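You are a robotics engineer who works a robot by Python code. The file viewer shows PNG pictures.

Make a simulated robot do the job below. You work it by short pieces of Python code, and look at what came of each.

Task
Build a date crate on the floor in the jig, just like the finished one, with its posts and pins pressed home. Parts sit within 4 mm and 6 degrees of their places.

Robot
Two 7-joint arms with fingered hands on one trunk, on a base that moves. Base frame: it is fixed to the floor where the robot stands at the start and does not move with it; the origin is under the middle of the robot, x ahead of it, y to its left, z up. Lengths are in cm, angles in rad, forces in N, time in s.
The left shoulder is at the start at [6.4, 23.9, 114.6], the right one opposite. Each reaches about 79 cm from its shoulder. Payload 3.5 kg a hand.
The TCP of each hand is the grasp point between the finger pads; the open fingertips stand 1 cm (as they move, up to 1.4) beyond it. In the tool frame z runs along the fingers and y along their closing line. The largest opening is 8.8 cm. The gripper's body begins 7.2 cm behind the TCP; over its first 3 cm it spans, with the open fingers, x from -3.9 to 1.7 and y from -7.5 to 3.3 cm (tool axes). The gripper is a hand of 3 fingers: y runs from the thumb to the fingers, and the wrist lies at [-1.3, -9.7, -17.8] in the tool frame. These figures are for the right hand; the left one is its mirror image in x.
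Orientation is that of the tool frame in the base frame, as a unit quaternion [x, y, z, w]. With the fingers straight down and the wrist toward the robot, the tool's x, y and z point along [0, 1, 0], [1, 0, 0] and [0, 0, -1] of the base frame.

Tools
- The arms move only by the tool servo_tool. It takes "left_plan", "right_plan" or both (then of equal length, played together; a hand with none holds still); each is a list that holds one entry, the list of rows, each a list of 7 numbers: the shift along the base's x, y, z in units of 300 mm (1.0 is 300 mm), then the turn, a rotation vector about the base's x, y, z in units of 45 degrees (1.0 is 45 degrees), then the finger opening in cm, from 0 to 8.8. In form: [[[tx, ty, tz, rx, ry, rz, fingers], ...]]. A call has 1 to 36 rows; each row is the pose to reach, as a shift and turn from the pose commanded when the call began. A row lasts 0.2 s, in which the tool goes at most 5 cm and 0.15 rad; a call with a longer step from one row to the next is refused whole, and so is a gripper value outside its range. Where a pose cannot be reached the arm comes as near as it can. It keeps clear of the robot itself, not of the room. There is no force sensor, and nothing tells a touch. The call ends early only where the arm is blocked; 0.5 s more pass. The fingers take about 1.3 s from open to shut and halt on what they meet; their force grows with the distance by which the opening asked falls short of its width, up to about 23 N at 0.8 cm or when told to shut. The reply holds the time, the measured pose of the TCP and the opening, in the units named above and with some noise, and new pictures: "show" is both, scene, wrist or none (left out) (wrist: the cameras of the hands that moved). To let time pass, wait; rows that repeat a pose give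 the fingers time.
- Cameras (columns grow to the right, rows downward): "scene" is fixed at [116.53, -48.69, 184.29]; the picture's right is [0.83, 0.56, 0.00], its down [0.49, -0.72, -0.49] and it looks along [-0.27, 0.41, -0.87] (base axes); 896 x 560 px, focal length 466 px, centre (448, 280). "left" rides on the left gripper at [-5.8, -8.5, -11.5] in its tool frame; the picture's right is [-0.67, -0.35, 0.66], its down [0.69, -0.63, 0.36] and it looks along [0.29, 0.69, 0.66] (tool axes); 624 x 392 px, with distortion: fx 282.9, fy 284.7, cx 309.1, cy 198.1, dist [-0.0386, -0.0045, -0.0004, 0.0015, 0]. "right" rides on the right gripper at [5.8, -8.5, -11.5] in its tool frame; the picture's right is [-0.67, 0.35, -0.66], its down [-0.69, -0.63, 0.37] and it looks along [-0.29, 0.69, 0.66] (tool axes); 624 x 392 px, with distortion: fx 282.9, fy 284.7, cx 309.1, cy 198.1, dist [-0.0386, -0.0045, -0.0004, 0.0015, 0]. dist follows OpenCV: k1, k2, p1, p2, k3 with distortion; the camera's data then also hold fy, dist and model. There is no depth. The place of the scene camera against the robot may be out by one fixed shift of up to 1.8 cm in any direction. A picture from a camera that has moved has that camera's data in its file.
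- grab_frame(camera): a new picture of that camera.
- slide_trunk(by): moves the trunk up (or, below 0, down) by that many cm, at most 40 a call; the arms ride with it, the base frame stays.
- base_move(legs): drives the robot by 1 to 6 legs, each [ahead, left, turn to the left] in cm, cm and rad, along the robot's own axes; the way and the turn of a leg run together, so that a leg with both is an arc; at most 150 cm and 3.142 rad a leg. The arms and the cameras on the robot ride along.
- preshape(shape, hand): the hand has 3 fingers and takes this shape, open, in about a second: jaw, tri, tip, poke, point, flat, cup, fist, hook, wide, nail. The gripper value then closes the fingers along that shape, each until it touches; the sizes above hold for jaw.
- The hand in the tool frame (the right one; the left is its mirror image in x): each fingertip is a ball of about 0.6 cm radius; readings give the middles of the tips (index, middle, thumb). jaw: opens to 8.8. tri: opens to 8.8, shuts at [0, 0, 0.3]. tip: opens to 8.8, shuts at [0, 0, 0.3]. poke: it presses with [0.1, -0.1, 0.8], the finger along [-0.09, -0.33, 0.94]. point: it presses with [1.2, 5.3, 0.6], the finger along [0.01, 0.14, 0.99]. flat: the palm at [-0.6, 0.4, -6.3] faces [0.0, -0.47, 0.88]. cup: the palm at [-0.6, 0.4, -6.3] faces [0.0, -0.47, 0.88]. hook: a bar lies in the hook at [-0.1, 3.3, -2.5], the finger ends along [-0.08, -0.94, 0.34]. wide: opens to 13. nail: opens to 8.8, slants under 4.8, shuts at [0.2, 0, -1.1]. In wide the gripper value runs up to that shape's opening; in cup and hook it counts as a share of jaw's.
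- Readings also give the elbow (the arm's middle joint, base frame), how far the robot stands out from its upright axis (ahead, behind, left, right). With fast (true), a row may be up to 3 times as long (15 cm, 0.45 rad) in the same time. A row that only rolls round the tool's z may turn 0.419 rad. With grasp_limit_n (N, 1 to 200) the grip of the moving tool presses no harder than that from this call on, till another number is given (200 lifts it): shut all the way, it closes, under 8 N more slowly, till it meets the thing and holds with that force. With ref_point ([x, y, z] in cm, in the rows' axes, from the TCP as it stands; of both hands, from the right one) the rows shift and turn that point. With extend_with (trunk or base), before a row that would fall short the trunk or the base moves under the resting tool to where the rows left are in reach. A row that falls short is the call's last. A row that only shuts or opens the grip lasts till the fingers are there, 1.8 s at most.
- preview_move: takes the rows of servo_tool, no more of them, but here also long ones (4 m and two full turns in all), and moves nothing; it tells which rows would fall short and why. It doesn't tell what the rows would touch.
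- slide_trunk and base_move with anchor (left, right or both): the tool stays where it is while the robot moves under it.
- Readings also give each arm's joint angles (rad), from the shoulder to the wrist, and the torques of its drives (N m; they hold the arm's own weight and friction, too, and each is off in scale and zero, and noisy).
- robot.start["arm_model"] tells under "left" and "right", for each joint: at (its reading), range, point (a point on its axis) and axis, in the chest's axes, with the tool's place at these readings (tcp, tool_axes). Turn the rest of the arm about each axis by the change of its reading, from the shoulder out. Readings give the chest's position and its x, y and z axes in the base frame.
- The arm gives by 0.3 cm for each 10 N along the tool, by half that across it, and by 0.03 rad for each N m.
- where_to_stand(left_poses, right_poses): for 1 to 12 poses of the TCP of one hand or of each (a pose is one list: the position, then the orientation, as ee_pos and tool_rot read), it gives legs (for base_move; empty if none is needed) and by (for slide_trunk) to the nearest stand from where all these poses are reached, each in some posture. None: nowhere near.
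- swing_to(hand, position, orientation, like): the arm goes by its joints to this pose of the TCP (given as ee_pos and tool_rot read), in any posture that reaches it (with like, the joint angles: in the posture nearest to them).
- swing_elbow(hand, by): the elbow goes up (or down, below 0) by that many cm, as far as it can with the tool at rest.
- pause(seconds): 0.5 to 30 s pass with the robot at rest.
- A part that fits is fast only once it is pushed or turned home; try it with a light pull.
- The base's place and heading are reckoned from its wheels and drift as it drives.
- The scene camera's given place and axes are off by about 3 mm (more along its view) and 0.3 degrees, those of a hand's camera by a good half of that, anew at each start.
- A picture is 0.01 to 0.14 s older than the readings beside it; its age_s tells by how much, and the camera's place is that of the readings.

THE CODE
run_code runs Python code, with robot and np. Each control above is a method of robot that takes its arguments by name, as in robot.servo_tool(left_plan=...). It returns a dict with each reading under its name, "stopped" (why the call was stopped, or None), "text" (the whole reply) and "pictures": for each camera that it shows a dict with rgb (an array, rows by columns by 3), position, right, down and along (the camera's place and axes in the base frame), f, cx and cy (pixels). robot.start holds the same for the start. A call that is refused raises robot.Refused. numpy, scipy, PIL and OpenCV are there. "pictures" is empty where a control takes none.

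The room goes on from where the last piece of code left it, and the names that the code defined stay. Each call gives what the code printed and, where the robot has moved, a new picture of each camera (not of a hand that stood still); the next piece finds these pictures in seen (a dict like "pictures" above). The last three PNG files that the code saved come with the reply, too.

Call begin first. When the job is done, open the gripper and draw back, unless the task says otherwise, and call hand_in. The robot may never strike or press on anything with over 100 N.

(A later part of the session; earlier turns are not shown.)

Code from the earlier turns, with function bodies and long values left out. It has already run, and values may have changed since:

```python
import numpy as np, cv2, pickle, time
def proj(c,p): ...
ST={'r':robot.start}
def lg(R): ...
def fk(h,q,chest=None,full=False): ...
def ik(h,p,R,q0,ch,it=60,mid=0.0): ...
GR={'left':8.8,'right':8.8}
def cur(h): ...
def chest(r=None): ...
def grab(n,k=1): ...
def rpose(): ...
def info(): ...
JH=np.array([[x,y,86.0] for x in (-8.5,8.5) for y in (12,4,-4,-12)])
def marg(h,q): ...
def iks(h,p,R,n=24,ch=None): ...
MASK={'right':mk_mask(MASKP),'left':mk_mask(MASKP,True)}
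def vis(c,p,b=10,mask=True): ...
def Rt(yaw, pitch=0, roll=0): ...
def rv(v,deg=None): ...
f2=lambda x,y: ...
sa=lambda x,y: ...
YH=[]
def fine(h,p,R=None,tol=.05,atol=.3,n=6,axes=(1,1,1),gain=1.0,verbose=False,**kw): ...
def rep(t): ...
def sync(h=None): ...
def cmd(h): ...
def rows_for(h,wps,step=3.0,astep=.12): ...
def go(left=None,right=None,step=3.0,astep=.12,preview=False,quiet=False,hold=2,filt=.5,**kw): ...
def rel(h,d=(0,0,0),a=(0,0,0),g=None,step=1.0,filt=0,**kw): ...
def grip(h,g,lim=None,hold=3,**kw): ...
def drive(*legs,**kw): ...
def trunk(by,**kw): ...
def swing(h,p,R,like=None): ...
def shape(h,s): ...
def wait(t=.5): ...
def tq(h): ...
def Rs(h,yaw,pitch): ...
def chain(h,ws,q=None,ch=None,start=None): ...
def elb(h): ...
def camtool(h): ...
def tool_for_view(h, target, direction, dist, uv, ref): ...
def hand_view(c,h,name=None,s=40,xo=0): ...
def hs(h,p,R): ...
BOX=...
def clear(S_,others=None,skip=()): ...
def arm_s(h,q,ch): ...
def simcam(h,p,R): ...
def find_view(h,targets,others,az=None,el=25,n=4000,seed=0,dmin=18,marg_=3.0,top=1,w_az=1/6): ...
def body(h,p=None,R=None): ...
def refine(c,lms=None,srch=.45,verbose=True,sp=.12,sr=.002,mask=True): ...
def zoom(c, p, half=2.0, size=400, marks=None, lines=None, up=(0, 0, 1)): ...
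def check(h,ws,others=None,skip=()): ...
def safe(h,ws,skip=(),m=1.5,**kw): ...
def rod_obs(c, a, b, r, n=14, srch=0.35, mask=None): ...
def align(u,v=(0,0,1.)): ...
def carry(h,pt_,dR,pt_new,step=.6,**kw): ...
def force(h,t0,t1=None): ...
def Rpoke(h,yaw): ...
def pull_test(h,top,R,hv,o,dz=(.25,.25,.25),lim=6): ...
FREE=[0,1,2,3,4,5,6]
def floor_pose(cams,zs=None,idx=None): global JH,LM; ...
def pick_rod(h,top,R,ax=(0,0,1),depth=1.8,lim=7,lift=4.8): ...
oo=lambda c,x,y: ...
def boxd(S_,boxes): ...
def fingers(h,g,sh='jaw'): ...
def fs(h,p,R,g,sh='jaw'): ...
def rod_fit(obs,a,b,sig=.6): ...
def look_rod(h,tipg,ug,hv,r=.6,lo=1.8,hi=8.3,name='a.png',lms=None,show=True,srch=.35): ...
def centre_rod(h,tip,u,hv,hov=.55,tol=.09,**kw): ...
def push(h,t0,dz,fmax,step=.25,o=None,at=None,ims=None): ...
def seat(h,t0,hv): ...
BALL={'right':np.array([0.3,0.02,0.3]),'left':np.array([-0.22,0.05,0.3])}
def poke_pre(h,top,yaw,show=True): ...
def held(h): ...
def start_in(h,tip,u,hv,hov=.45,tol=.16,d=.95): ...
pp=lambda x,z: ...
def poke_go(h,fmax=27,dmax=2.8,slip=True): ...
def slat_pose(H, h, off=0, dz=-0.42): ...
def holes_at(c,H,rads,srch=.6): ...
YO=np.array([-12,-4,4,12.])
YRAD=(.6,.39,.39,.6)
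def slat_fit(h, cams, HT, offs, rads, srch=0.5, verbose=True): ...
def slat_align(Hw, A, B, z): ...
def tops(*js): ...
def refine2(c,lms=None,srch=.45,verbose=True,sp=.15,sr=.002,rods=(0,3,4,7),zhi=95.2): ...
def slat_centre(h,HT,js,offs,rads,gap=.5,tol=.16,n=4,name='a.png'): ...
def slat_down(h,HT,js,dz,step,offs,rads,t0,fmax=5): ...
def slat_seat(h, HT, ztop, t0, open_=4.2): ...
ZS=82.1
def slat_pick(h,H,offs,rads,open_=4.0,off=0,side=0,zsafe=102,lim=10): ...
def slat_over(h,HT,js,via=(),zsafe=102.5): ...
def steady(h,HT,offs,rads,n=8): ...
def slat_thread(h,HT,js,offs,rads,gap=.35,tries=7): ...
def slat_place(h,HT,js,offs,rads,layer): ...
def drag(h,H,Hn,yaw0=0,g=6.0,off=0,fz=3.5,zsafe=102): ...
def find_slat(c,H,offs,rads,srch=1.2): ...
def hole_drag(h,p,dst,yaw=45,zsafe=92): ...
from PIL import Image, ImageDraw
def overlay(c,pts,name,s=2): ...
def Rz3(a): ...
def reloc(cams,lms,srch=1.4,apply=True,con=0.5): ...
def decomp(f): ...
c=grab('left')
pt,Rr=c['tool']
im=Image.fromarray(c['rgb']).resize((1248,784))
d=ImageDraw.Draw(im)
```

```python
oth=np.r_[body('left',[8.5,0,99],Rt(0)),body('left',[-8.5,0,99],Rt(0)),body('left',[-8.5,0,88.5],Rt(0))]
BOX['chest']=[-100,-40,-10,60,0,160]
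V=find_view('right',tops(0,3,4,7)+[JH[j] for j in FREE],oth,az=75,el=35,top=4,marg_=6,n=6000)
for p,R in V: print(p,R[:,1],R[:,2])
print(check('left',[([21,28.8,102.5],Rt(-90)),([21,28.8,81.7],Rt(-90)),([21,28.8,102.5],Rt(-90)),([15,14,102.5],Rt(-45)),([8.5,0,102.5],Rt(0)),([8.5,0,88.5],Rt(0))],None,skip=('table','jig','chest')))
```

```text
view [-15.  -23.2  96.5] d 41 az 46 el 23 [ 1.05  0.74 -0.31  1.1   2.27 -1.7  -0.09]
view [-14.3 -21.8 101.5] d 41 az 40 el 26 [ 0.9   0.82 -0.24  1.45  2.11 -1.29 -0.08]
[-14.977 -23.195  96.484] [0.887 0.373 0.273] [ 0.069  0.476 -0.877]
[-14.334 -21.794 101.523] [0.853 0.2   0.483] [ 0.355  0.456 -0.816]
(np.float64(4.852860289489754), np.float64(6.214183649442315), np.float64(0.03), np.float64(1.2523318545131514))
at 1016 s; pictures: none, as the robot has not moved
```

```python
ws=[([21,28.8,102.5],Rt(-90)),([21,28.8,81.7],Rt(-90)),([21,28.8,102.5],Rt(-90)),([15,14,102.5],Rt(-45)),([8.5,0,102.5],Rt(0)),([8.5,0,88.5],Rt(0))]
decomp(chain)
print(chain('left',ws))
print(go(left=ws,preview=True,quiet=True))
```

```text
### chain (h, ws, q=None, ch=None, start=None)
IF_NOT_NONE q ->76; goto 116; q=np.array(q); IF_TRUE ch ->152; ch; ch=chest(); IF_TRUE start ->194; start; p0=fk(h,q,ch)#0; R0=#1; FOR ws:; w=item; R=w[1]; p=np.array(w[0],float); dr=lg((R@R0.T)); n=max(1,int(max((np.linalg.norm((p-p0))/3),(np.linalg.norm(dr)/0.1)))); mm=9; em=0; FOR range(1,(n+1)):; k=item; q=ik(h,(p0+(((p-p0)*k)/n)),(rv(((dr*k)/n))@R0),q,ch,20,mid=0.1)#0; e=#1; mm=min(mm,marg(h,q)); em=max(em,e); ENDFOR; R0=R; p0=p; ps=fk(h,q,ch,True)[2]; print(np.round(p,1),('e %.2f m %.2f'%(em,mm)),q.round(2),'elb',ps[3].round(0),'wr',ps[5].round(0)); ENDFOR; RET q
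[ 21.   28.8 102.5] e 0.00 m 0.39 [ 1.39  1.07 -0.68  0.55  2.41 -1.89 -0.6 ] elb [ -5.  44. 116.] wr [ 22.  38. 120.]
[21.  28.8 81.7] e 1.36 m 0.03 [ 1.24  0.75 -0.31  0.06  1.96 -1.61 -1.18] elb [ -6.  38. 108.] wr [ 21.  38. 100.]
[ 21.   28.8 102.5] e 0.06 m 0.16 [ 1.32  0.95 -0.15  0.55  2.04 -2.09 -0.5 ] elb [ -5.  43. 114.] wr [ 22.  38. 120.]
[ 15.   14.  102.5] e 0.00 m 0.76 [ 1.16  0.91 -0.42  1.38  1.53 -1.69  0.76] elb [ -6.  43. 108.] wr [  9.  22. 120.]
[  8.5   0.  102.5] e 0.00 m 0.75 [ 1.54  0.55 -0.86  1.15  1.4  -2.11  2.01] elb [ -8.  28. 113.] wr [ -1.   1. 120.]
[ 8.5  0.  88.5] e 0.00 m 0.83 [ 1.36  0.49 -1.01  1.11  1.15 -1.79  1.98] elb [ -9.  29. 107.] wr [ -1.   1. 106.]
[ 1.361  0.49  -1.007  1.107  1.153 -1.785  1.976]
left hand would fall short: row 8 (row 8: the arm is stretched; short by 0.8 cm and 0.0 rad; another posture of the arm reaches the last pose; with extend_with the robot looks for a place from which the rows are in reach)
left fingertips at the last pose, as now bent (base frame): [[90.0, -0.8, 88.3], [89.6, -2.2, 88.3], [95.0, -2.6, 88.4]]
at 1016 s; pictures: scene
```

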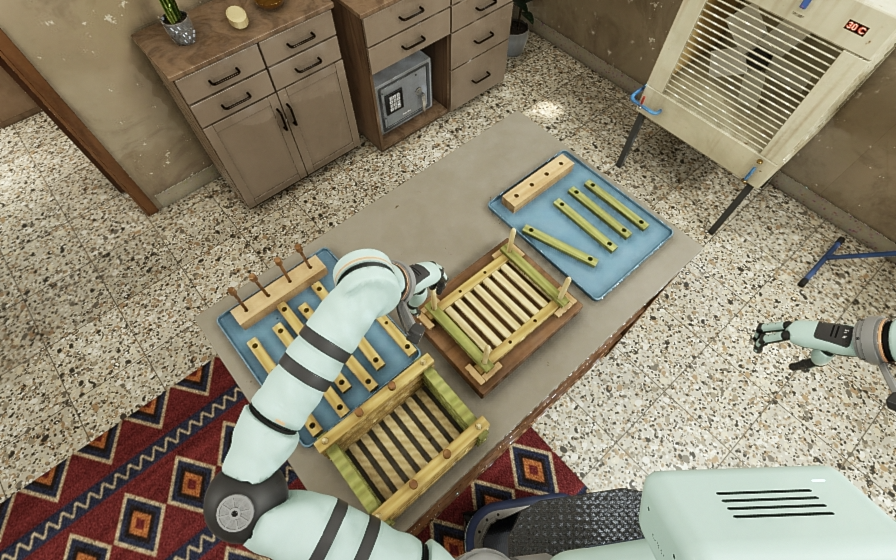

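```python
sol=iks('right',np.array([-42,-28,118.]),Rt(0))
print(sol if not isinstance(sol,list) else sol[:6])
swing('right',np.array([-42,-28,118.]),Rt(0),like=[1.4,1.3,-0.8,1.5,1.8,-1.6,0.9])
trunk(-8); info()
ws=[([21,28.8,102.5],Rt(-90)),([21,28.8,81.7],Rt(-90)),([21,28.8,102.5],Rt(-90)),([15,14,102.5],Rt(-45)),([8.5,0,102.5],Rt(0)),([8.5,0,88.5],Rt(0))]
chain('left',ws)
```

```text
[(np.float64(0.5351316049788606), array([ 0.606,  1.579,  0.376,  1.87 , -1.966,  2.058,  2.467]), array([-72.132, -27.037, 115.711])), (np.float64(0.46227035240871617), array([ 2.505,  0.178,  1.819,  1.938, -0.861, -2.322, -1.201]), array([-38.71 ,  -3.633, 135.683])), (np.float64(0.4525784254410832), array([2.514, 0.181, 1.828, 1.938, 0.575, 2.303, 0.244]), array([-38.882,  -3.542, 135.905])), (np.float64(0.4129342563410141), array([ 0.793,  1.366,  0.383,  1.882, -2.368,  2.449,  2.27 ]), array([-67.377, -28.401, 111.723])), (np.float64(0.3089012914389424), array([-0.805,  1.856,  1.484,  1.807,  2.553, -1.601,  0.342]), array([-76.795, -23.007, 123.299])), (np.float64(0.30482647018987885), array([ 0.326,  1.743,  0.506,  1.851,  2.558, -1.808,  0.518]), array([-74.953, -25.247, 119.411]))]
right swung [-41.868 -28.092 117.99 ] err [ 0.13 -0.09 -0.01] q [1.625, 1.995, -1.03, 1.88, 2.59, -1.513, 0.244]
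robot at X -54.4 Y 26.7 heading -33.0
chest [-51.307  23.731 105.43 ] trunk [-13.4, 32.0] out [54.2, 25.5, 55.5, 58.0]
left [ -0.379  19.977 106.52 ] y [ 0.211 -0.978 -0.006] z [-0.001  0.006 -1.   ] elbow [ -6.888  55.735 111.93 ] q [1.517, 1.573, -0.689, 1.918, 2.361, -1.548, 0.503] grip 4.04 jaw
right [-42.101 -27.984 110.05 ] y [ 1.    -0.001  0.003] z [ 0.003  0.    -1.   ] elbow [-76.076 -18.582 119.33 ] q [1.304, 2.241, -0.675, 1.927, 2.777, -1.412, 0.089] grip 4.05 jaw
[ 21.   28.8 102.5] e 0.00 m 0.33 [ 1.55  1.23 -0.56  0.74  2.5  -2.12 -0.3 ] elb [ -3.  45. 109.] wr [ 22.  38. 120.]
[21.  28.8 81.7] e 0.00 m 0.41 [ 1.02  1.05 -0.26  0.89  2.15 -1.75 -0.62] elb [-5. 47. 97.] wr [22. 38. 99.]
[ 21.   28.8 102.5] e 0.00 m 0.49 [ 1.5   1.16 -0.31  0.74  2.37 -2.25 -0.21] elb [ -3.  44. 108.] wr [ 22.  38. 120.]
[ 15.   14.  102.5] e 0.00 m 0.56 [ 1.47  1.16 -0.58  1.47  1.82 -1.77  0.91] elb [ -3.  44. 107.] wr [  9.  22. 120.]
[  8.5   0.  102.5] e 0.00 m 0.75 [ 1.98  0.78 -1.21  1.27  1.84 -2.12  2.15] elb [ -5.  29. 114.] wr [ -1.   1. 120.]
[ 8.5  0.  88.5] e 0.00 m 0.80 [ 1.78  0.76 -1.34  1.39  1.59 -1.85  2.21] elb [ -4.  30. 108.] wr [ -1.   1. 106.]
at 1022 s; pictures: scene, right, left
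```

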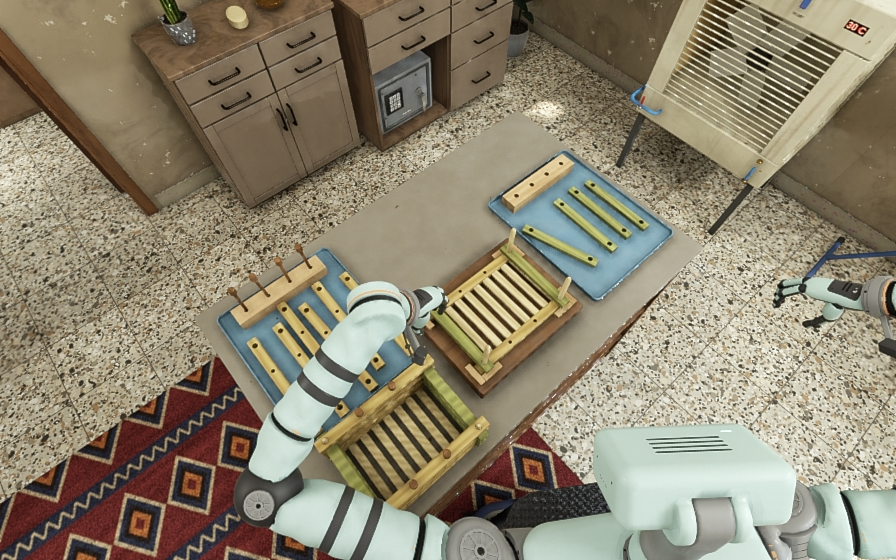

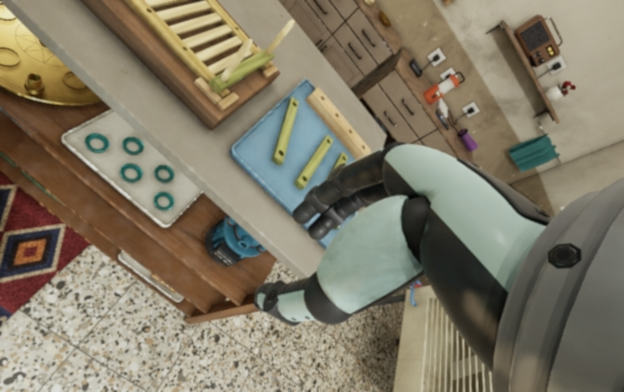

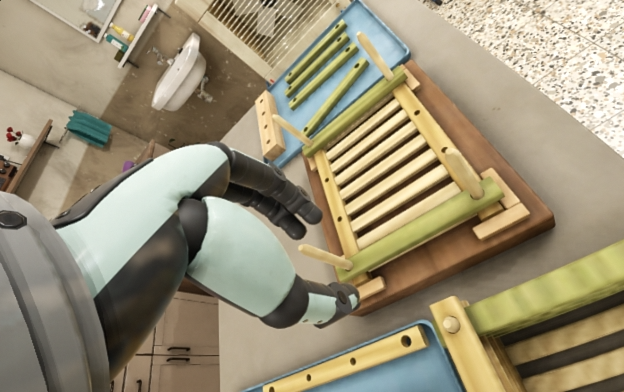

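```python
decomp(arm_s); decomp(ik); decomp(elb); decomp(chest)
CH105=chest(); print(CH105)
def fam(h,p,R,ch,n=40):
    rs=np.random.RandomState(0); out=[]
    for k in range(n):
        q0=np.array([1.4,1.3,-0.8,1.0,2.0,-1.6,0.0])+rs.randn(7)*np.array([.6,.4,.7,.2,.5,.3,.6])
        q,e=ik(h,np.array(p,float),R,q0,ch,60,mid=0)
        if e<0.1 and q[5]<0:
            ps=fk(h,q,ch,True)[2]
            out.append((ps[3][2],marg(h,q),clear(arm_s(h,q,ch),None,('chest',)),q))
    out.sort(key=lambda o:o[0])
    last=-9
    for o in out:
        if o[0]-last>1.2: print('elbz %.1f m %.2f clr %.1f'%o[:3],o[3].round(2)); last=o[0]
fam('left',[21,28.8,81.7],Rt(-90),CH105)
print(robot.start['arm_model']['left'])
```

```text
### arm_s (h, q, ch)
ps=fk(h,q,ch,True)[2]; w=ps[5]; e=ps[3]; FOR (0, 0.25, 0.5, 0.75):; FOR it:; t=item; YIELD 6; YIELD (e+((w-e)*t)); ENDFOR; t=t; RET np.array([]); t=?
### ik (h, p, R, q0, ch, it=60, mid=0.0)
rg=_M[h][5]; q=np.array(q0,float); FOR range(it):; k=item; pp=fk(h,q,ch,True)#0; RR=#1; ps=#2; As=#3; e=np.r_[(((p-pp)/30),lg((R@RR.T)))]; IF_FALSE (np.linalg.norm(e)<0.001) ->334; IF_TRUE (mid==0) ->328; IF_FALSE (k>20) ->334; goto 1032; J=np.r_[((np.cross(As,(pp-ps)).T/30),As.T)]; Ji=(J.T@np.linalg.inv(((J@J.T)+(0.001*np.eye(6))))); dq=(Ji@e); IF_FALSE mid ->832; IF_FALSE (k<(it-15)) ->832; u=(((q-rg.mean(1))/(rg[(:,1)]-rg[(:,0)]))*2); dq=(dq+=((np.eye(7)-(Ji@J))@(-mid*(u**5)))); n=np.abs(dq).max(); IF_FALSE (n>0.3) ->930; dq=(dq*=(0.3/n)); q=np.clip((q+dq),(rg[(:,0)]+0.03),(rg[(:,1)]-0.03)); ENDFOR; pp=fk(h,q,ch)#0; RR=#1; RET (q,(np.linalg.norm((p-pp))+(30*np.linalg.norm(lg((R@RR.T))))))
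### elb (h)
RET b2w(ST['r'][(h+'_elbow')]).round(1)
### chest (r=None)
IF_TRUE r ->36; r; r=ST['r']; RET (b2w(r['chest position']),(FR['R'].T@np.array(r['chest axes'],float).T))
(array([-51.307,  23.731, 105.43 ]), array([[ 0.812,  0.544,  0.213],
       [-0.524,  0.839, -0.149],
       [-0.259,  0.009,  0.966]]))
elbz 92.4 m 0.65 clr -6.0 [ 1.05  0.74  0.42  0.9   1.71 -2.21 -0.47]
elbz 93.8 m 0.86 clr -4.8 [ 1.01  0.88  0.13  0.89  1.9  -2.   -0.52]
elbz 95.8 m 0.78 clr -2.8 [ 1.01  1.01 -0.15  0.89  2.08 -1.82 -0.59]
elbz 97.2 m 0.68 clr -1.4 [ 1.03  1.07 -0.31  0.9   2.18 -1.72 -0.63]
elbz 98.6 m 0.58 clr -0.0 [ 1.06  1.13 -0.47  0.9   2.28 -1.63 -0.68]
elbz 100.0 m 0.48 clr 1.3 [ 1.11  1.19 -0.64  0.9   2.39 -1.55 -0.73]
elbz 101.4 m 0.38 clr 2.3 [ 1.16  1.23 -0.8   0.9   2.48 -1.48 -0.79]
elbz 103.2 m 0.24 clr 3.7 [ 1.25  1.28 -1.03  0.91  2.62 -1.4  -0.86]
elbz 104.8 m 0.11 clr 4.9 [ 1.35  1.31 -1.25  0.91  2.75 -1.33 -0.94]
{'at': [0.71942, 1.66225, -0.26599, 2.17573, 1.82073, -1.53502, 1.26397], 'range': [[-1.15192, 2.96706], [-0.40143, 2.56563], [-2.56563, 2.56563], [0.03491, 2.51327], [-2.86234, 2.86234], [-2.86234, 2.86234], [-3.00197, 3.00197]], 'point': [[5.26, 16.56, 0.14], [6.57, 23.15, 0.64], [7.81, 32.01, 1.95], [13.3, 52.13, 6.15], [21.16, 47.67, 9.37], [34.04, 33.89, 14.08], [37.84, 33.94, 10.12]], 'axis': [[-0.0025, -0.9534, -0.3016], [0.7593, -0.1981, 0.6199], [-0.1372, -0.9799, -0.1451], [0.4142, 0.0763, -0.907], [-0.6622, 0.709, -0.2427], [-0.9438, -0.25, -0.216], [-0.6926, -0.0092, 0.7213]], 'slides': [False, False, False, False, False, False, False], 'tcp': [45.76, 32.86, -2.44], 'tool_axes': [[0.0076, 0.9998, 0.02], [0.9929, -0.0099, 0.1188], [0.119, 0.019, -0.9927]]}
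at 1022 s; pictures: none, as the robot has not moved
```

```python
trunk(4); info()
CH110=chest()
for k in (1,5,3):
    p,R=slat_pose(np.array(YH[k]),'left',0,dz=-0.45); print('Y',k,p)
    fam('left',p,R,CH110)
```

```text
robot at X -54.4 Y 26.7 heading -33.0
chest [-52.584  24.489 109.72 ] trunk [-17.4, 28.0] out [54.6, 25.5, 55.1, 58.5]
left [ -0.144  19.818 109.99 ] y [ 0.211 -0.978 -0.006] z [ 0.003  0.007 -1.   ] elbow [ -7.586  54.926 115.29 ] q [1.438, 1.487, -0.677, 1.861, 2.314, -1.571, 0.494] grip 4.04 jaw
right [-41.822 -28.112 114.04 ] y [ 1.    -0.001  0.004] z [ 0.004  0.002 -1.   ] elbow [-76.302 -18.709 123.76 ] q [1.133, 2.162, -0.574, 1.887, 2.731, -1.393, 0.099] grip 4.05 jaw
Y 1 [21.049 28.776 81.65 ]
elbz 98.0 m 0.61 clr -0.6 [ 1.08  0.68  0.5   0.64  1.44 -2.05 -0.76]
elbz 99.4 m 0.61 clr 0.8 [ 1.04  0.84 -0.01  0.64  1.86 -1.83 -0.78]
elbz 100.6 m 0.61 clr 1.7 [ 1.05  0.92 -0.28  0.64  2.06 -1.71 -0.82]
elbz 101.8 m 0.61 clr 2.6 [ 1.08  0.99 -0.5   0.64  2.23 -1.62 -0.86]
elbz 103.2 m 0.45 clr 3.7 [ 1.13  1.04 -0.75  0.65  2.41 -1.53 -0.92]
elbz 104.8 m 0.24 clr 4.9 [ 1.2   1.09 -1.03  0.65  2.62 -1.44 -0.99]
elbz 106.4 m 0.03 clr 6.1 [ 1.3   1.12 -1.32  0.65  2.83 -1.36 -1.08]
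Y 5 [18.122 47.957 81.65 ]
elbz 97.3 m 0.44 clr -1.3 [ 0.85  0.87  0.84  0.68  1.6  -2.42 -0.78]
elbz 98.9 m 0.64 clr 1.0 [ 0.73  1.04  0.31  0.67  2.04 -2.11 -0.86]
elbz 100.7 m 0.58 clr 3.4 [ 0.7   1.16 -0.02  0.67  2.28 -1.93 -0.95]
elbz 102.7 m 0.36 clr 5.1 [ 0.73  1.26 -0.33  0.67  2.5  -1.79 -1.04]
elbz 103.9 m 0.22 clr 5.9 [ 0.77  1.31 -0.53  0.67  2.64 -1.72 -1.1 ]
elbz 105.5 m 0.03 clr 6.5 [ 0.85  1.37 -0.82  0.68  2.83 -1.63 -1.19]
Y 3 [21.82 37.92 81.65]
elbz 100.8 m 0.41 clr 1.9 [ 1.11  0.81  0.76  0.45  1.27 -2.1  -0.94]
elbz 102.0 m 0.41 clr 2.8 [ 1.04  0.99 -0.13  0.44  2.06 -1.85 -0.97]
elbz 103.3 m 0.41 clr 3.7 [ 1.08  1.08 -0.56  0.44  2.4  -1.73 -1.03]
elbz 104.7 m 0.13 clr 4.8 [ 1.15  1.14 -0.98  0.45  2.73 -1.62 -1.12]
at 1024 s; pictures: scene, right, left
```

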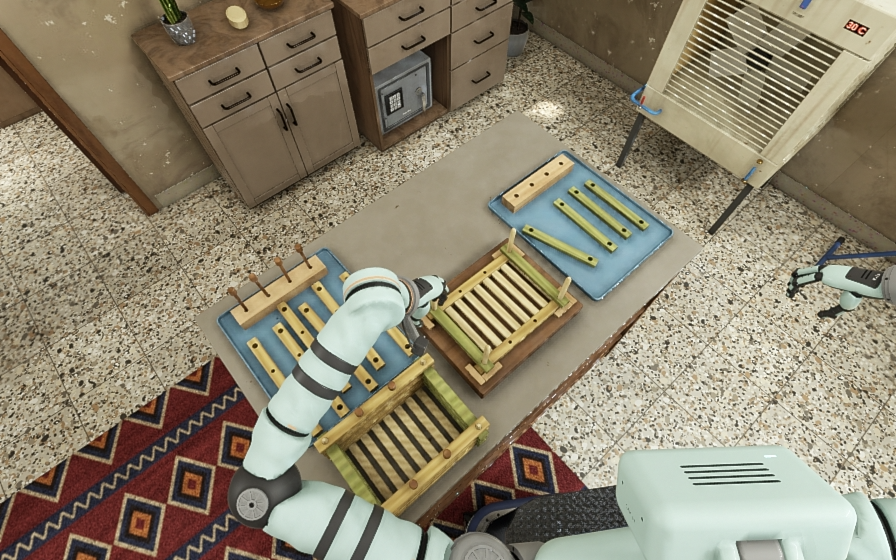

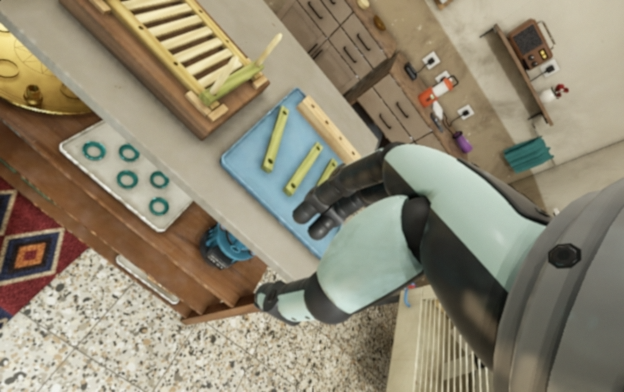

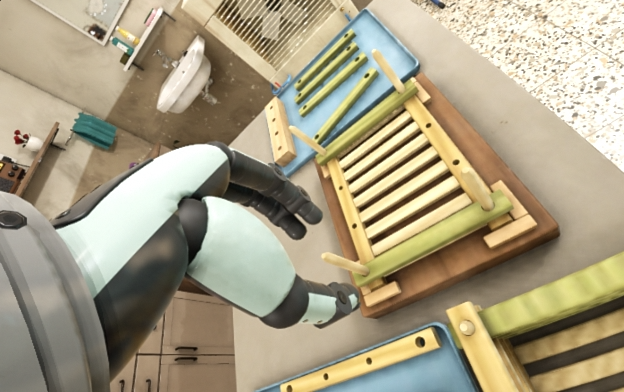

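```python
trunk(1.5)
p,R=slat_pose(np.array(YH[1]),'left',0,dz=-0.45)
def qarm(h): return np.array(ST['r'][h+'_joint angles'])
def aclr(h): return clear(arm_s(h,qarm(h),chest()),None,('chest',))
ws=[(np.r_[p[:2],104],R,4.0),(np.r_[p[:2],94],R,4.0)]
print(go(left=ws+[(p,R)],preview=True,quiet=True))
go(left=ws); print(elb('left'),qarm('left'),aclr('left'),chest()[0])
```

```text
every row is in reach
left fingertips at the last pose, as now bent (base frame): [[74.3, -24.5, 81.4], [72.9, -24.1, 81.4], [72.5, -29.5, 81.5]]
left at [20.77 28.88 94.39] err [-0.28  0.1   0.39] deg 0.39 grip 4.04
[ -4.4  46.4 108.3] [ 1.271  1.052 -0.597  0.637  2.325 -1.787 -0.667] 10.497163196109298 [-53.282  25.028 111.39 ]
at 1028 s; pictures: scene, right, left
```

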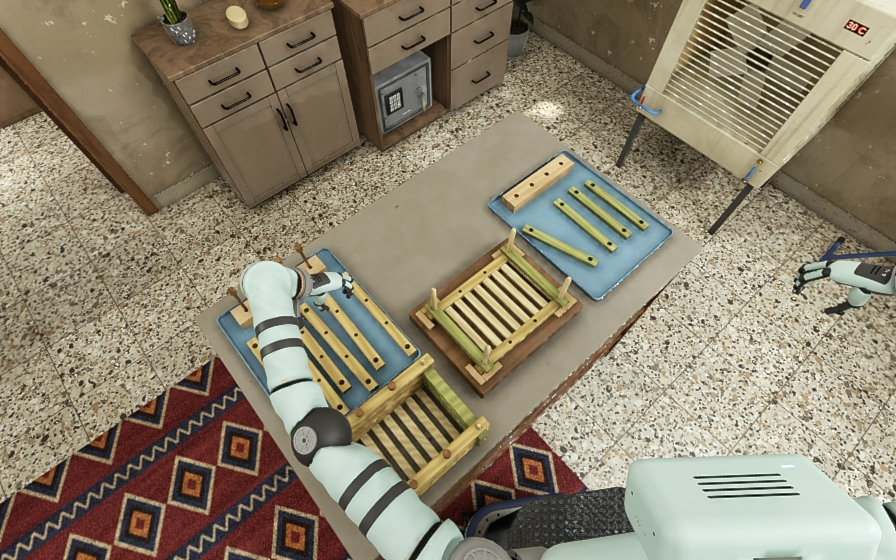

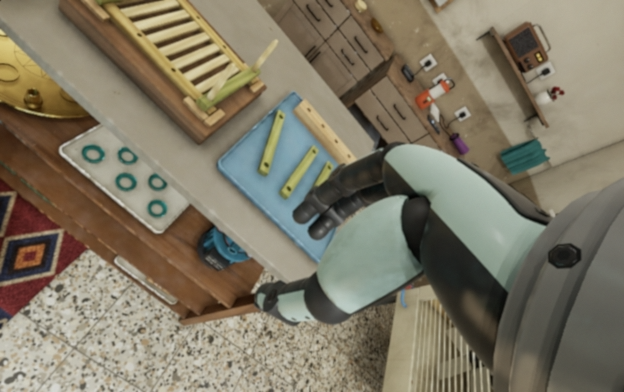

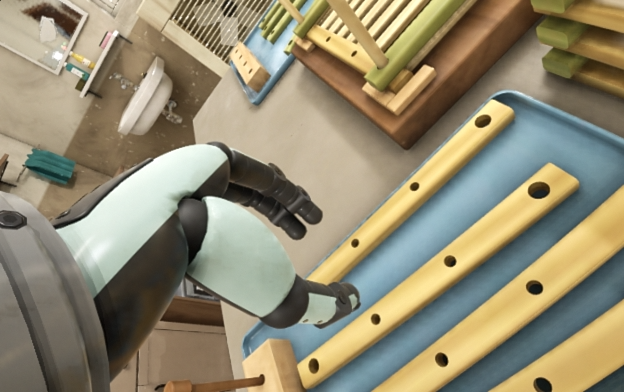

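```python
sync('left')
go(left=[(p+[0,0,5],R,4.0)],step=2); print(elb('left'),qarm('left'),aclr('left'),chest()[0])
q,e=ik('left',p,R,qarm('left'),chest(),40); print(q,e,fk('left',q,chest(),True)[2][3],clear(arm_s('left',q,chest()),None,('chest',)))
wait(); c=grab('left',2)
for k in range(6):
    bs=holes_at(c,YH[k],YRAD,0.8); print(k,[None if b is None else (b['p']-h_)[:2].round(2).tolist() for b,h_ in zip(bs,YH[k])])
```

```text
left at [20.95 28.7  86.34] err [-0.1  -0.07 -0.31] deg 0.28 grip 4.04
[ -4.7  43.9 105.2] [ 1.213  0.93  -0.574  0.466  2.238 -1.676 -0.873] 6.734054889205737 [-53.275  24.999 111.39 ]
[ 1.137  0.908 -0.554  0.449  2.235 -1.608 -0.976] 0.02486272371688005 [ -5.603  42.752 103.84 ] 4.136555592273766
0 [[0.06, 0.28], [0.1, 0.29], None, None]
1 [[0.08, 0.31], [0.1, 0.34], None, [0.1, 0.28]]
2 [None, [0.11, 0.36], [0.11, 0.37], None]
3 [None, None, None, None]
4 [None, None, None, None]
5 [None, None, None, None]
at 1029 s; pictures: scene, left
```

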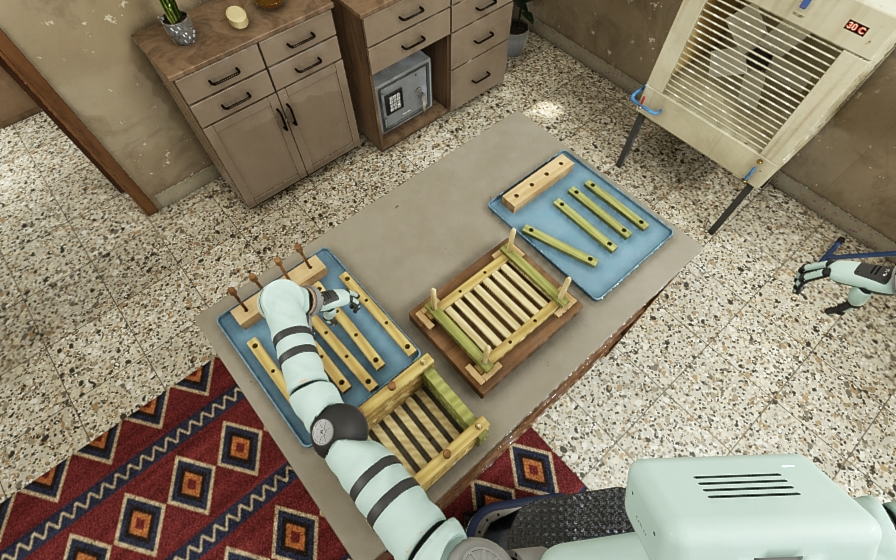

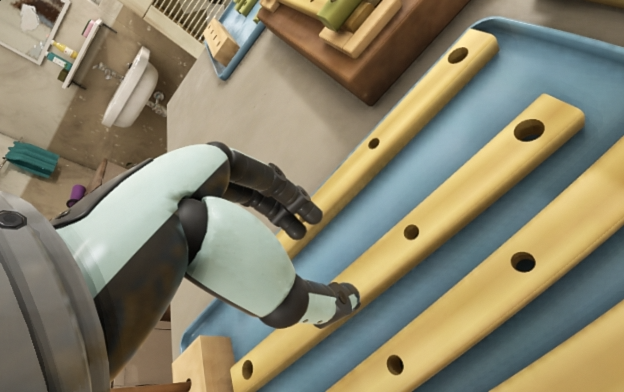

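```python
sync('left')
HT=slat_pick('left',YH[1],YO,YRAD,open_=4.0,zsafe=86.7,lim=8)
print(HT, ST['r']['left_grip_width'])
```

```text
seen [0, 1, 3] [[0.14, 0.33], [0.16, 0.36], [0.24, 0.28]]
left at [20.66 28.9  82.08] err [-0.58 -0.18  0.43] deg 0.59 grip 4.04
  F [-0.7  0.7  2. ] elbow [ -4.9  41.3 104.6]
left grip 2.73 [[-0.48, 2.0, 0.38], [0.9, 2.08, 0.27], [-0.03, -2.13, 0.31]]
left grip 1.81 [[-0.48, 1.46, 0.39], [0.88, 1.51, 0.31], [0.0, -1.78, 0.34]]
  slat obs [('l', 0), ('l', 1), ('l', 3)] res 0.2 ends [-11.46  -0.32  -0.12] [12.53  0.1   0.47]
[[-11.459  -0.316  -0.121]
 [ -3.463  -0.178   0.077]
 [  4.534  -0.039   0.275]
 [ 12.53    0.099   0.473]] 1.76
at 1040 s; pictures: scene, left
```

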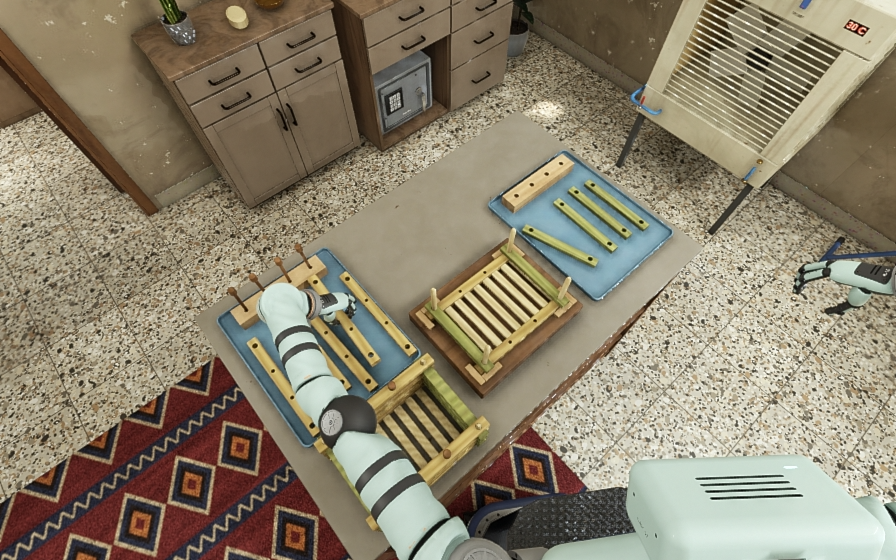

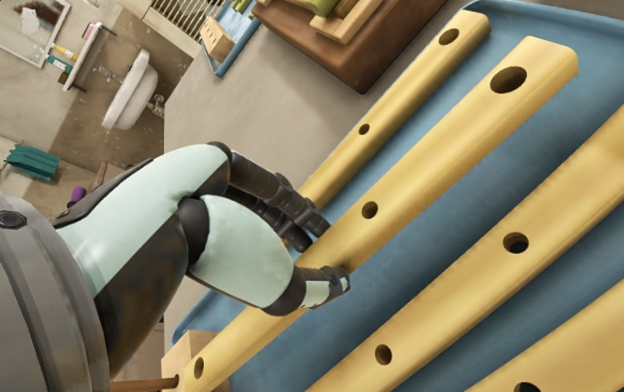

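```python
print(cur('left')[0],cmd('left')[0])
t0=tq('left')
rel('left',(0,0,-2.6),step=0.6); print(force('left',t0))
rel('left',(0,0,-0.4),step=0.3); print(force('left',t0),cur('left')[0],cmd('left')[0])
grip('left',4.0,hold=2)
wait(); c=grab('left',2); print(cur('left')[0],cmd('left')[0],qarm('left'))
bs=holes_at(c,YH[1],YRAD,0.8); print([None if b is None else (b['p']-h_)[:2].round(2).tolist() for b,h_ in zip(bs,YH[1])])
```

```text
[21.274 29.176 84.92 ] [21.238 29.08  84.65 ]
left at [20.91 29.02 82.44] err [-0.33 -0.06  0.39] deg 0.38 grip 1.8
[-0.2 -0.2  0.6]
left at [20.55 28.98 82.2 ] err [-0.69 -0.1   0.55] deg 0.45 grip 1.8
[ 1.1 -0.2 -2.7] [20.55  28.978 82.2  ] [21.238 29.08  81.65 ]
left at [20.55 28.65 82.74] err [-0.69 -0.43  1.09] deg 1.02 grip 4.1
left grip 4.1 [[-0.53, 2.66, 0.34], [0.87, 2.79, 0.27], [0.0, -2.65, 0.33]]
[20.561 28.641 82.75 ] [21.238 29.08  81.65 ] [ 1.216  0.859 -0.586  0.312  2.246 -1.627 -1.033]
[None, None, None, [0.19, -0.89]]
at 1045 s; pictures: scene, left
```

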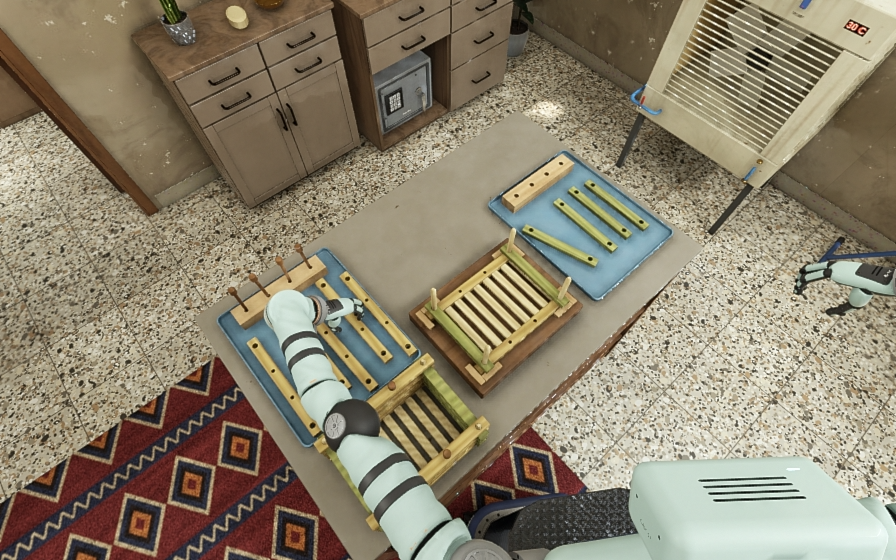

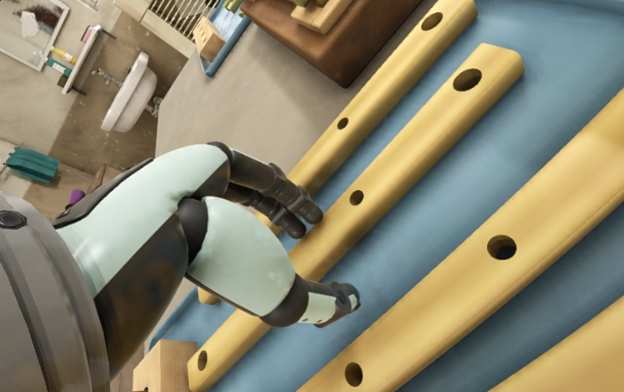

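```python
sync('left'); rel('left',(0,0,6),step=1.2,filt=0.5); wait()
c=grab('left',2); print(qarm('left'))
decomp(find_slat)
X0,Y0_,H0_=rpose()
def ch_rel(ch):
    Rb=Rz3(np.radians(H0_)); return Rb.T@(ch[0]-[X0,Y0_,0]),Rb.T@ch[1]
a105=ch_rel(CH105); a111=ch_rel(chest()); print(a105,a111)
def ch_at(X,Y,H,z):
    t=(z-a105[0][2])/(a111[0][2]-a105[0][2])
    p=a105[0]+t*(a111[0]-a105[0]); R=rv(t*lg(a111[1]@a105[1].T))@a105[1]
    Rb=Rz3(np.radians(H)); return Rb@p+[X,Y,0],Rb@R
print(ch_at(X0,Y0_,H0_,114.14)[0])
def evalstand(X,Y,H,z,verbose=False):
    ch=ch_at(X,Y,H,z); out=[]
    T=[(slat_pose(np.array(YH[k]),'left',0,dz=-0.45)) for k in (0,3,5)]+[(np.array([8.5,0,88.4]),Rt(0)),(np.array([8.5,0,102.5]),Rt(0)),(np.array([-8.5,0,88.4]),Rt(0))]
    for i,(p,R) in enumerate(T):
        q0=[1.0,1.2,-0.5,0.8,2.1,-1.7,-0.6] if i<3 else [1.4,0.9,-0.9,1.2,1.4,-1.8,1.9]
        q,e=ik('left',p,R,q0,ch,60,mid=0.1)
        out.append((e,marg('left',q),q[3],clear(arm_s('left',q,ch),None,('chest',))))
        if verbose: print(p.round(1),q.round(2),np.round(out[-1],2))
    o=np.array(out); return o[:,0].max(),o[:,1].min(),o[:,2].min(),o[:,3].min()
for H in (-50,-60,-70,-80):
    for Y in (24,30,36):
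        for z in (114,118):
            print(H,Y,z,np.round(evalstand(-54,Y,H,z),2))
```

```text
left at [21.53 28.96 87.95] err [ 0.97  0.32 -0.8 ] deg 0.81 grip 4.0
resync
[ 1.29   0.923 -0.641  0.363  2.295 -1.717 -0.908]
### find_slat (c, H, offs, rads, srch=1.2)
bs=holes_at(c,H,rads,srch); FOR enumerate(bs):; FOR it:; i=item#0; b=#1; IF_NOT_NONE b ->80; YIELD i; ENDFOR; k=[]; i=i; b=b; IF_FALSE (len(k)<2) ->154; print('  not found',k); RET None; a=(bs[k[-1]]['p']-bs[k[0]]['p']); L=np.linalg.norm(a); a=(a/=L); FOR k:; FOR it:; i=item; YIELD (bs[i]['p']-(a*offs[i])); ENDFOR; i=i; cc=np.mean([],0); H=(cc+(offs[(:,None)]*a)); print('  slat',k,H[(0,:2)].round(2),H[(-1,:2)].round(2),('len err %.2f'%(L-(offs[k[-1]]-offs[k[0]])))); RET H; b=?; i=?; i=?
(array([  4.214,  -0.831, 105.43 ]), array([[ 0.966, -0.001,  0.259],
       [ 0.003,  1.   , -0.009],
       [-0.259,  0.009,  0.966]])) (array([  1.725,  -0.88 , 111.53 ]), array([[ 0.984, -0.001,  0.179],
       [ 0.002,  1.   , -0.009],
       [-0.178,  0.009,  0.984]]))
[-54.325  25.608 114.14 ]
-50 24 114 [1.6  0.03 0.19 3.3 ]
-50 24 118 [3.02 0.04 0.08 5.02]
-50 30 114 [0.01 0.05 0.58 3.03]
-50 30 118 [1.39 0.08 0.11 5.23]
-50 36 114 [0.01 0.18 0.68 3.02]
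-50 36 118 [0.5  0.08 0.11 5.79]
-60 24 114 [4.56 0.03 0.19 4.38]
-60 24 118 [3.2  0.03 0.36 5.41]
-60 30 114 [1.8  0.03 0.63 4.06]
-60 30 118 [0.26 0.03 0.19 5.4 ]
-60 36 114 [0.01 0.05 0.76 3.67]
-60 36 118 [0.01 0.15 0.48 5.28]
-70 24 114 [6.31 0.03 0.06 5.  ]
-70 24 118 [5.12 0.03 0.39 5.87]
-70 30 114 [4.22 0.03 0.53 4.88]
-70 30 118 [3.14 0.03 0.19 6.06]
-70 36 114 [1.22 0.03 0.76 4.73]
-70 36 118 [0.01 0.03 0.54 5.96]
-80 24 114 [5.88 0.03 0.06 4.66]
-80 24 118 [5.91 0.03 0.06 5.9 ]
-80 30 114 [5.22 0.03 0.19 4.45]
-80 30 118 [4.67 0.03 0.36 5.95]
-80 36 114 [2.93 0.03 0.65 4.82]
-80 36 118 [2.05 0.03 0.43 6.44]
at 1047 s; pictures: scene, left
```

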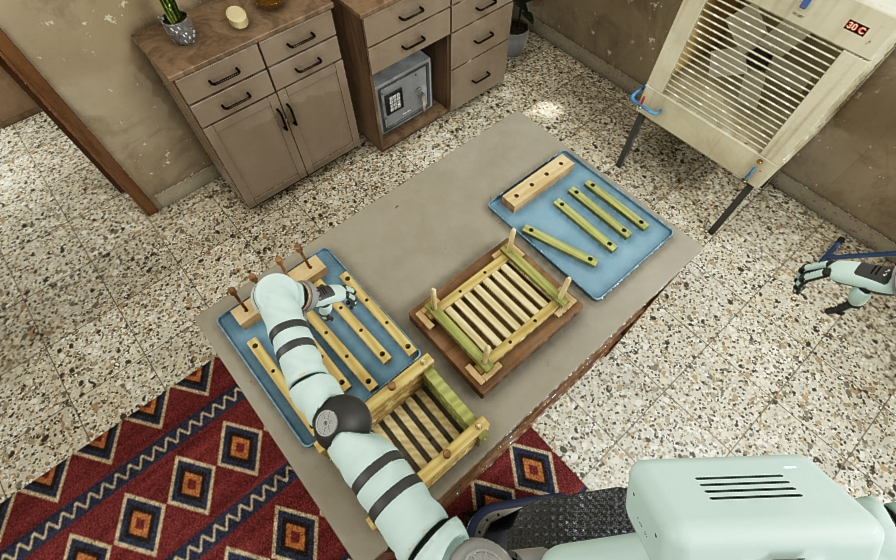

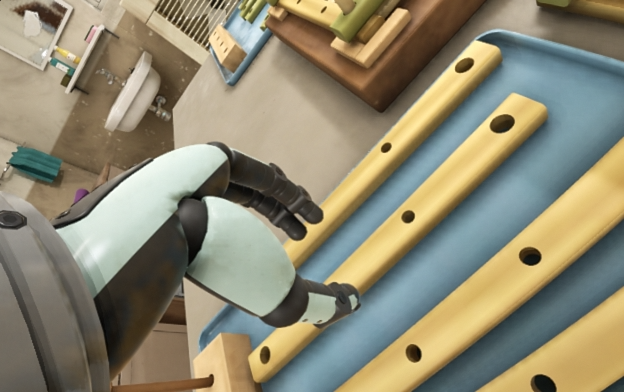

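```python
sync('left')
Hg=np.array(YH[1])+[0,-1.3,0]
H=find_slat(c,Hg,YO,YRAD,srch=1.5); print(H)
H0=find_slat(c,np.array(YH[0]),YO,YRAD,srch=0.8)
H2=find_slat(c,np.array(YH[2]),YO,YRAD,srch=0.8)
ROLL={'left':8.,'right':0.}
def slat_pose(H,h,off=0,dz=-0.42):
    a=H[-1]-H[0]; ang=np.degrees(np.arctan2(a[1],a[0]))
    R=Rt(ang+(90 if h=='right' else -90),0,ROLL[h])
    c=(H[0]+H[-1])/2+a/np.linalg.norm(a)*off+[0,0,dz]
    return c-R@np.array([-0.1 if h=='right' else 0.1,0,0]),R
p,R=slat_pose(H,'left',-0.5,dz=-0.45); print(p,R)
q,e=ik('left',p,R,qarm('left'),chest(),40); print(q,e,fk('left',q,chest(),True)[2][3],clear(arm_s('left',q,chest()),None,('chest',)))
for t in ([-0.48,1.46,0.39],[0.88,1.51,0.31],[0,-1.78,0.34]): print(p+R@t)
sc=simcam('left',p,R)
print([np.round(proj(sc,h_)[:2]) for h_ in H],[vis(sc,h_) for h_ in H])
```

```text
slat [0, 1, 3] [ 9.48 27.33] [33.47 28.06] len err -0.15
[[ 9.478 27.327 82.1  ]
 [17.474 27.57  82.1  ]
 [25.471 27.813 82.1  ]
 [33.467 28.055 82.1  ]]
  slat [0, 1] [ 7.13 21.74] [31.13 21.87] len err -0.03
  slat [1, 2] [ 6.39 33.55] [30.38 34.4 ] len err -0.04
[20.874 27.673 81.636] [[ 0.99   0.03   0.139]
 [ 0.03  -1.     0.004]
 [ 0.139  0.    -0.99 ]]
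[ 0.973  1.035 -0.618  0.856  2.156 -1.286 -0.907] 0.0008079841349006452 [ -7.036  48.125 102.846] 3.387479958961606
[20.497 26.201 81.183]
[21.834 26.192 81.452]
[20.867 29.454 81.299]
[array([481.,  50.]), array([351., 203.]), array([265., 302.]), array([207., 369.])] [True, True, False, True]
at 1047 s; pictures: none, as the robot has not moved
```

```python
def slat_pick2(h,H,offs,rads,open_=4.0,off=0,side=0,zsafe=102,lim=8,dz=-0.45):
    H=np.array(H,float); H[:,2]=ZS
    p,R=slat_pose(H,h,off,dz); pc,Rc=cmd(h)
    ws=[(np.r_[pc[:2],max(pc[2],zsafe)],Rc,open_),(np.r_[p[:2],zsafe],R),(p+[0,0,4],R)]
    t=go(**{h:ws+[(p-[0,0,0.5],R)]},preview=True,quiet=True); assert 'every row' in t,t
    go(**{h:ws},step=2.5,quiet=True); wait(); sync(h)
    q,e=ik(h,p,R,qarm(h),chest(),40); cl=clear(arm_s(h,q,chest()),None,('chest',))
    print('  elbow',elb(h),'clear at pick %.1f'%cl,'q4 %.2f'%q[3]); assert cl>2.0
    c=grab(h,2); bs=holes_at(c,H,rads,0.8)
    k=[i for i,b in enumerate(bs) if b is not None and not MASK[h][int(b['uv'][1]),int(b['uv'][0])]]
    D=np.array([bs[i]['p']-H[i] for i in k]); print('  seen',k,D[:,:2].round(2).tolist()); assert len(k)>=1
    if len(k)>=2 and k[-1]-k[0]>=len(H)//2:
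        a=bs[k[-1]]['p']-bs[k[0]]['p']; a/=np.linalg.norm(a)
        H=np.mean([bs[i]['p']-a*offs[i] for i in k],0)+offs[:,None]*a
    else: H=H+D.mean(0)
    p,R=slat_pose(H,h,off,dz); p=p+R@[0,side,0]
    go(**{h:[(p+[0,0,1.9],R)]},step=1,quiet=True); t0=tq(h)
    go(**{h:[(p,R)]},step=0.4,filt=0,hold=3); F=force(h,t0); print('  F',F,'elbow',elb(h)); assert F[2]>-6
    e=cur(h)[0]-p
    if abs(e[2])>0.15 and np.linalg.norm(e)<0.6:
        rel(h,(0,0,-e[2]*0.8),step=0.3,hold=3); F=force(h,t0); print('  F',F); assert F[2]>-6
    e=cur(h)[0]-p; assert abs(e[2])<0.25,e
    if open_>3.3: grip(h,2.9,hold=0)
    grip(h,0,lim=lim,hold=6); w=ST['r'][h+'_grip_width']; assert 1.85<w<2.7,w
    pt,Rr=cur(h); HT=(H-pt)@Rr
    HT[:,1]-=np.interp(0,np.sort(HT[:,0]),HT[np.argsort(HT[:,0]),1])
    rel(h,(0,0,3),step=0.7,quiet=True); wait()
    HT,n=slat_fit(h,[grab(h,2)],HT,offs,rads,srch=0.8); assert n>=1 and ST['r'][h+'_grip_width']>1.85
    return HT
HT=slat_pick2('left',H,YO,YRAD,open_=4.2,off=-0.3,zsafe=88)
print(HT, ST['r']['left_grip_width'])
```

```text
elbow [ -5.8  48.7 103.8] clear at pick 3.3 q4 0.83
  seen [0, 1, 3] [[0.01, -0.07], [0.05, -0.08], [0.05, -0.07]]
left at [21.25 27.72 81.56] err [ 0.14  0.11 -0.08] deg 0.46 grip 4.18
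  F [ 0.1  0.1 -0.4] elbow [ -5.9  47.4 102.2]
left grip 2.9 [[-0.46, 2.01, 0.29], [0.99, 2.07, 0.31], [0.03, -2.09, 0.28]]
left grip 2.02 [[-0.48, 1.61, 0.25], [0.87, 1.57, 0.28], [-0.01, -1.62, 0.2]]
  slat obs [('l', 0), ('l', 1), ('l', 3)] res 0.2 ends [-11.6   -0.18  -2.08] [12.16 -0.14  1.36]
[[-11.596  -0.177  -2.084]
 [ -3.679  -0.163  -0.935]
 [  4.238  -0.15    0.214]
 [ 12.156  -0.137   1.362]] 2.02
at 1058 s; pictures: scene, left
```

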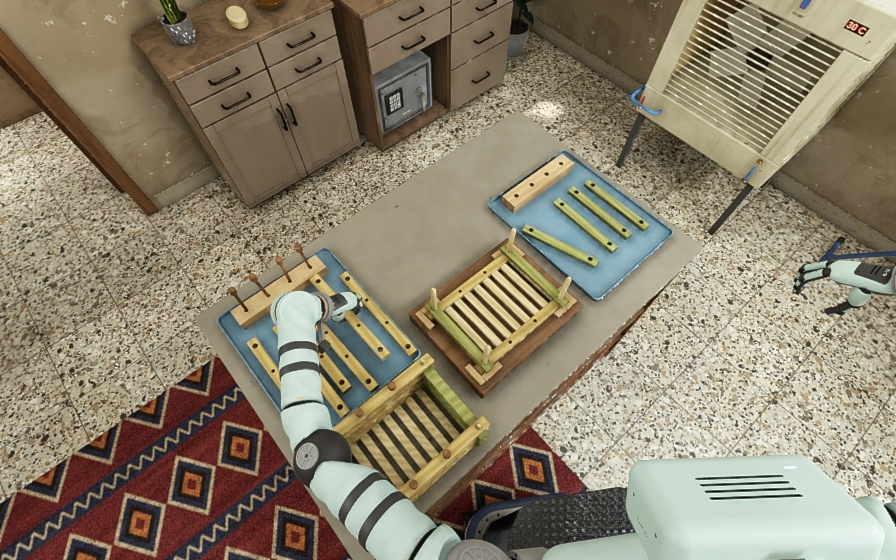

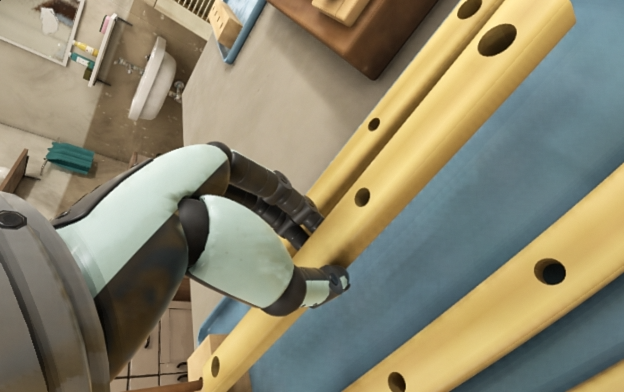

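```python
pc,Rc=cmd('left')
go(left=[(np.r_[pc[:2],102.5],Rc)],step=2,quiet=True,hold=0)
go(left=[([15,14,102.5],Rt(-45,0,8))],step=2,astep=0.07,quiet=True,hold=0)
slat_over('left',HT,(7,4))
wait(); print(qarm('left'),elb('left'))
H0=refine2(grab('left',2))
HT2,m=slat_fit('left',[H0,grab('scene')],HT,YO,YRAD,srch=0.7)
print((HT2@H0['tool'][1].T+H0['tool'][0]))
```

```text
left at [ 8.6  -0.1  99.55] err [-0.07  0.15 -0.12] deg 0.18 grip 1.88
[ 1.805  0.541 -1.307  0.97   1.649 -1.955  1.948] [ -7.9  26.8 114.9]
   left holes 2 rods [0, 0, 6, 7] shift [ 0.02 -0.13 -0.  ] res 0.1
  slat obs [('l', 0), ('l', 1), ('l', 3), ('s', 0), ('s', 2), ('s', 3)] res 5.4 ends [-11.67  -0.28  -1.72] [12.18  0.14  0.87]
[[  8.354 -12.011  99.568]
 [  8.502  -4.017  99.85 ]
 [  8.651   3.976 100.133]
 [  8.799  11.97  100.415]]
at 1067 s; pictures: scene, left
```

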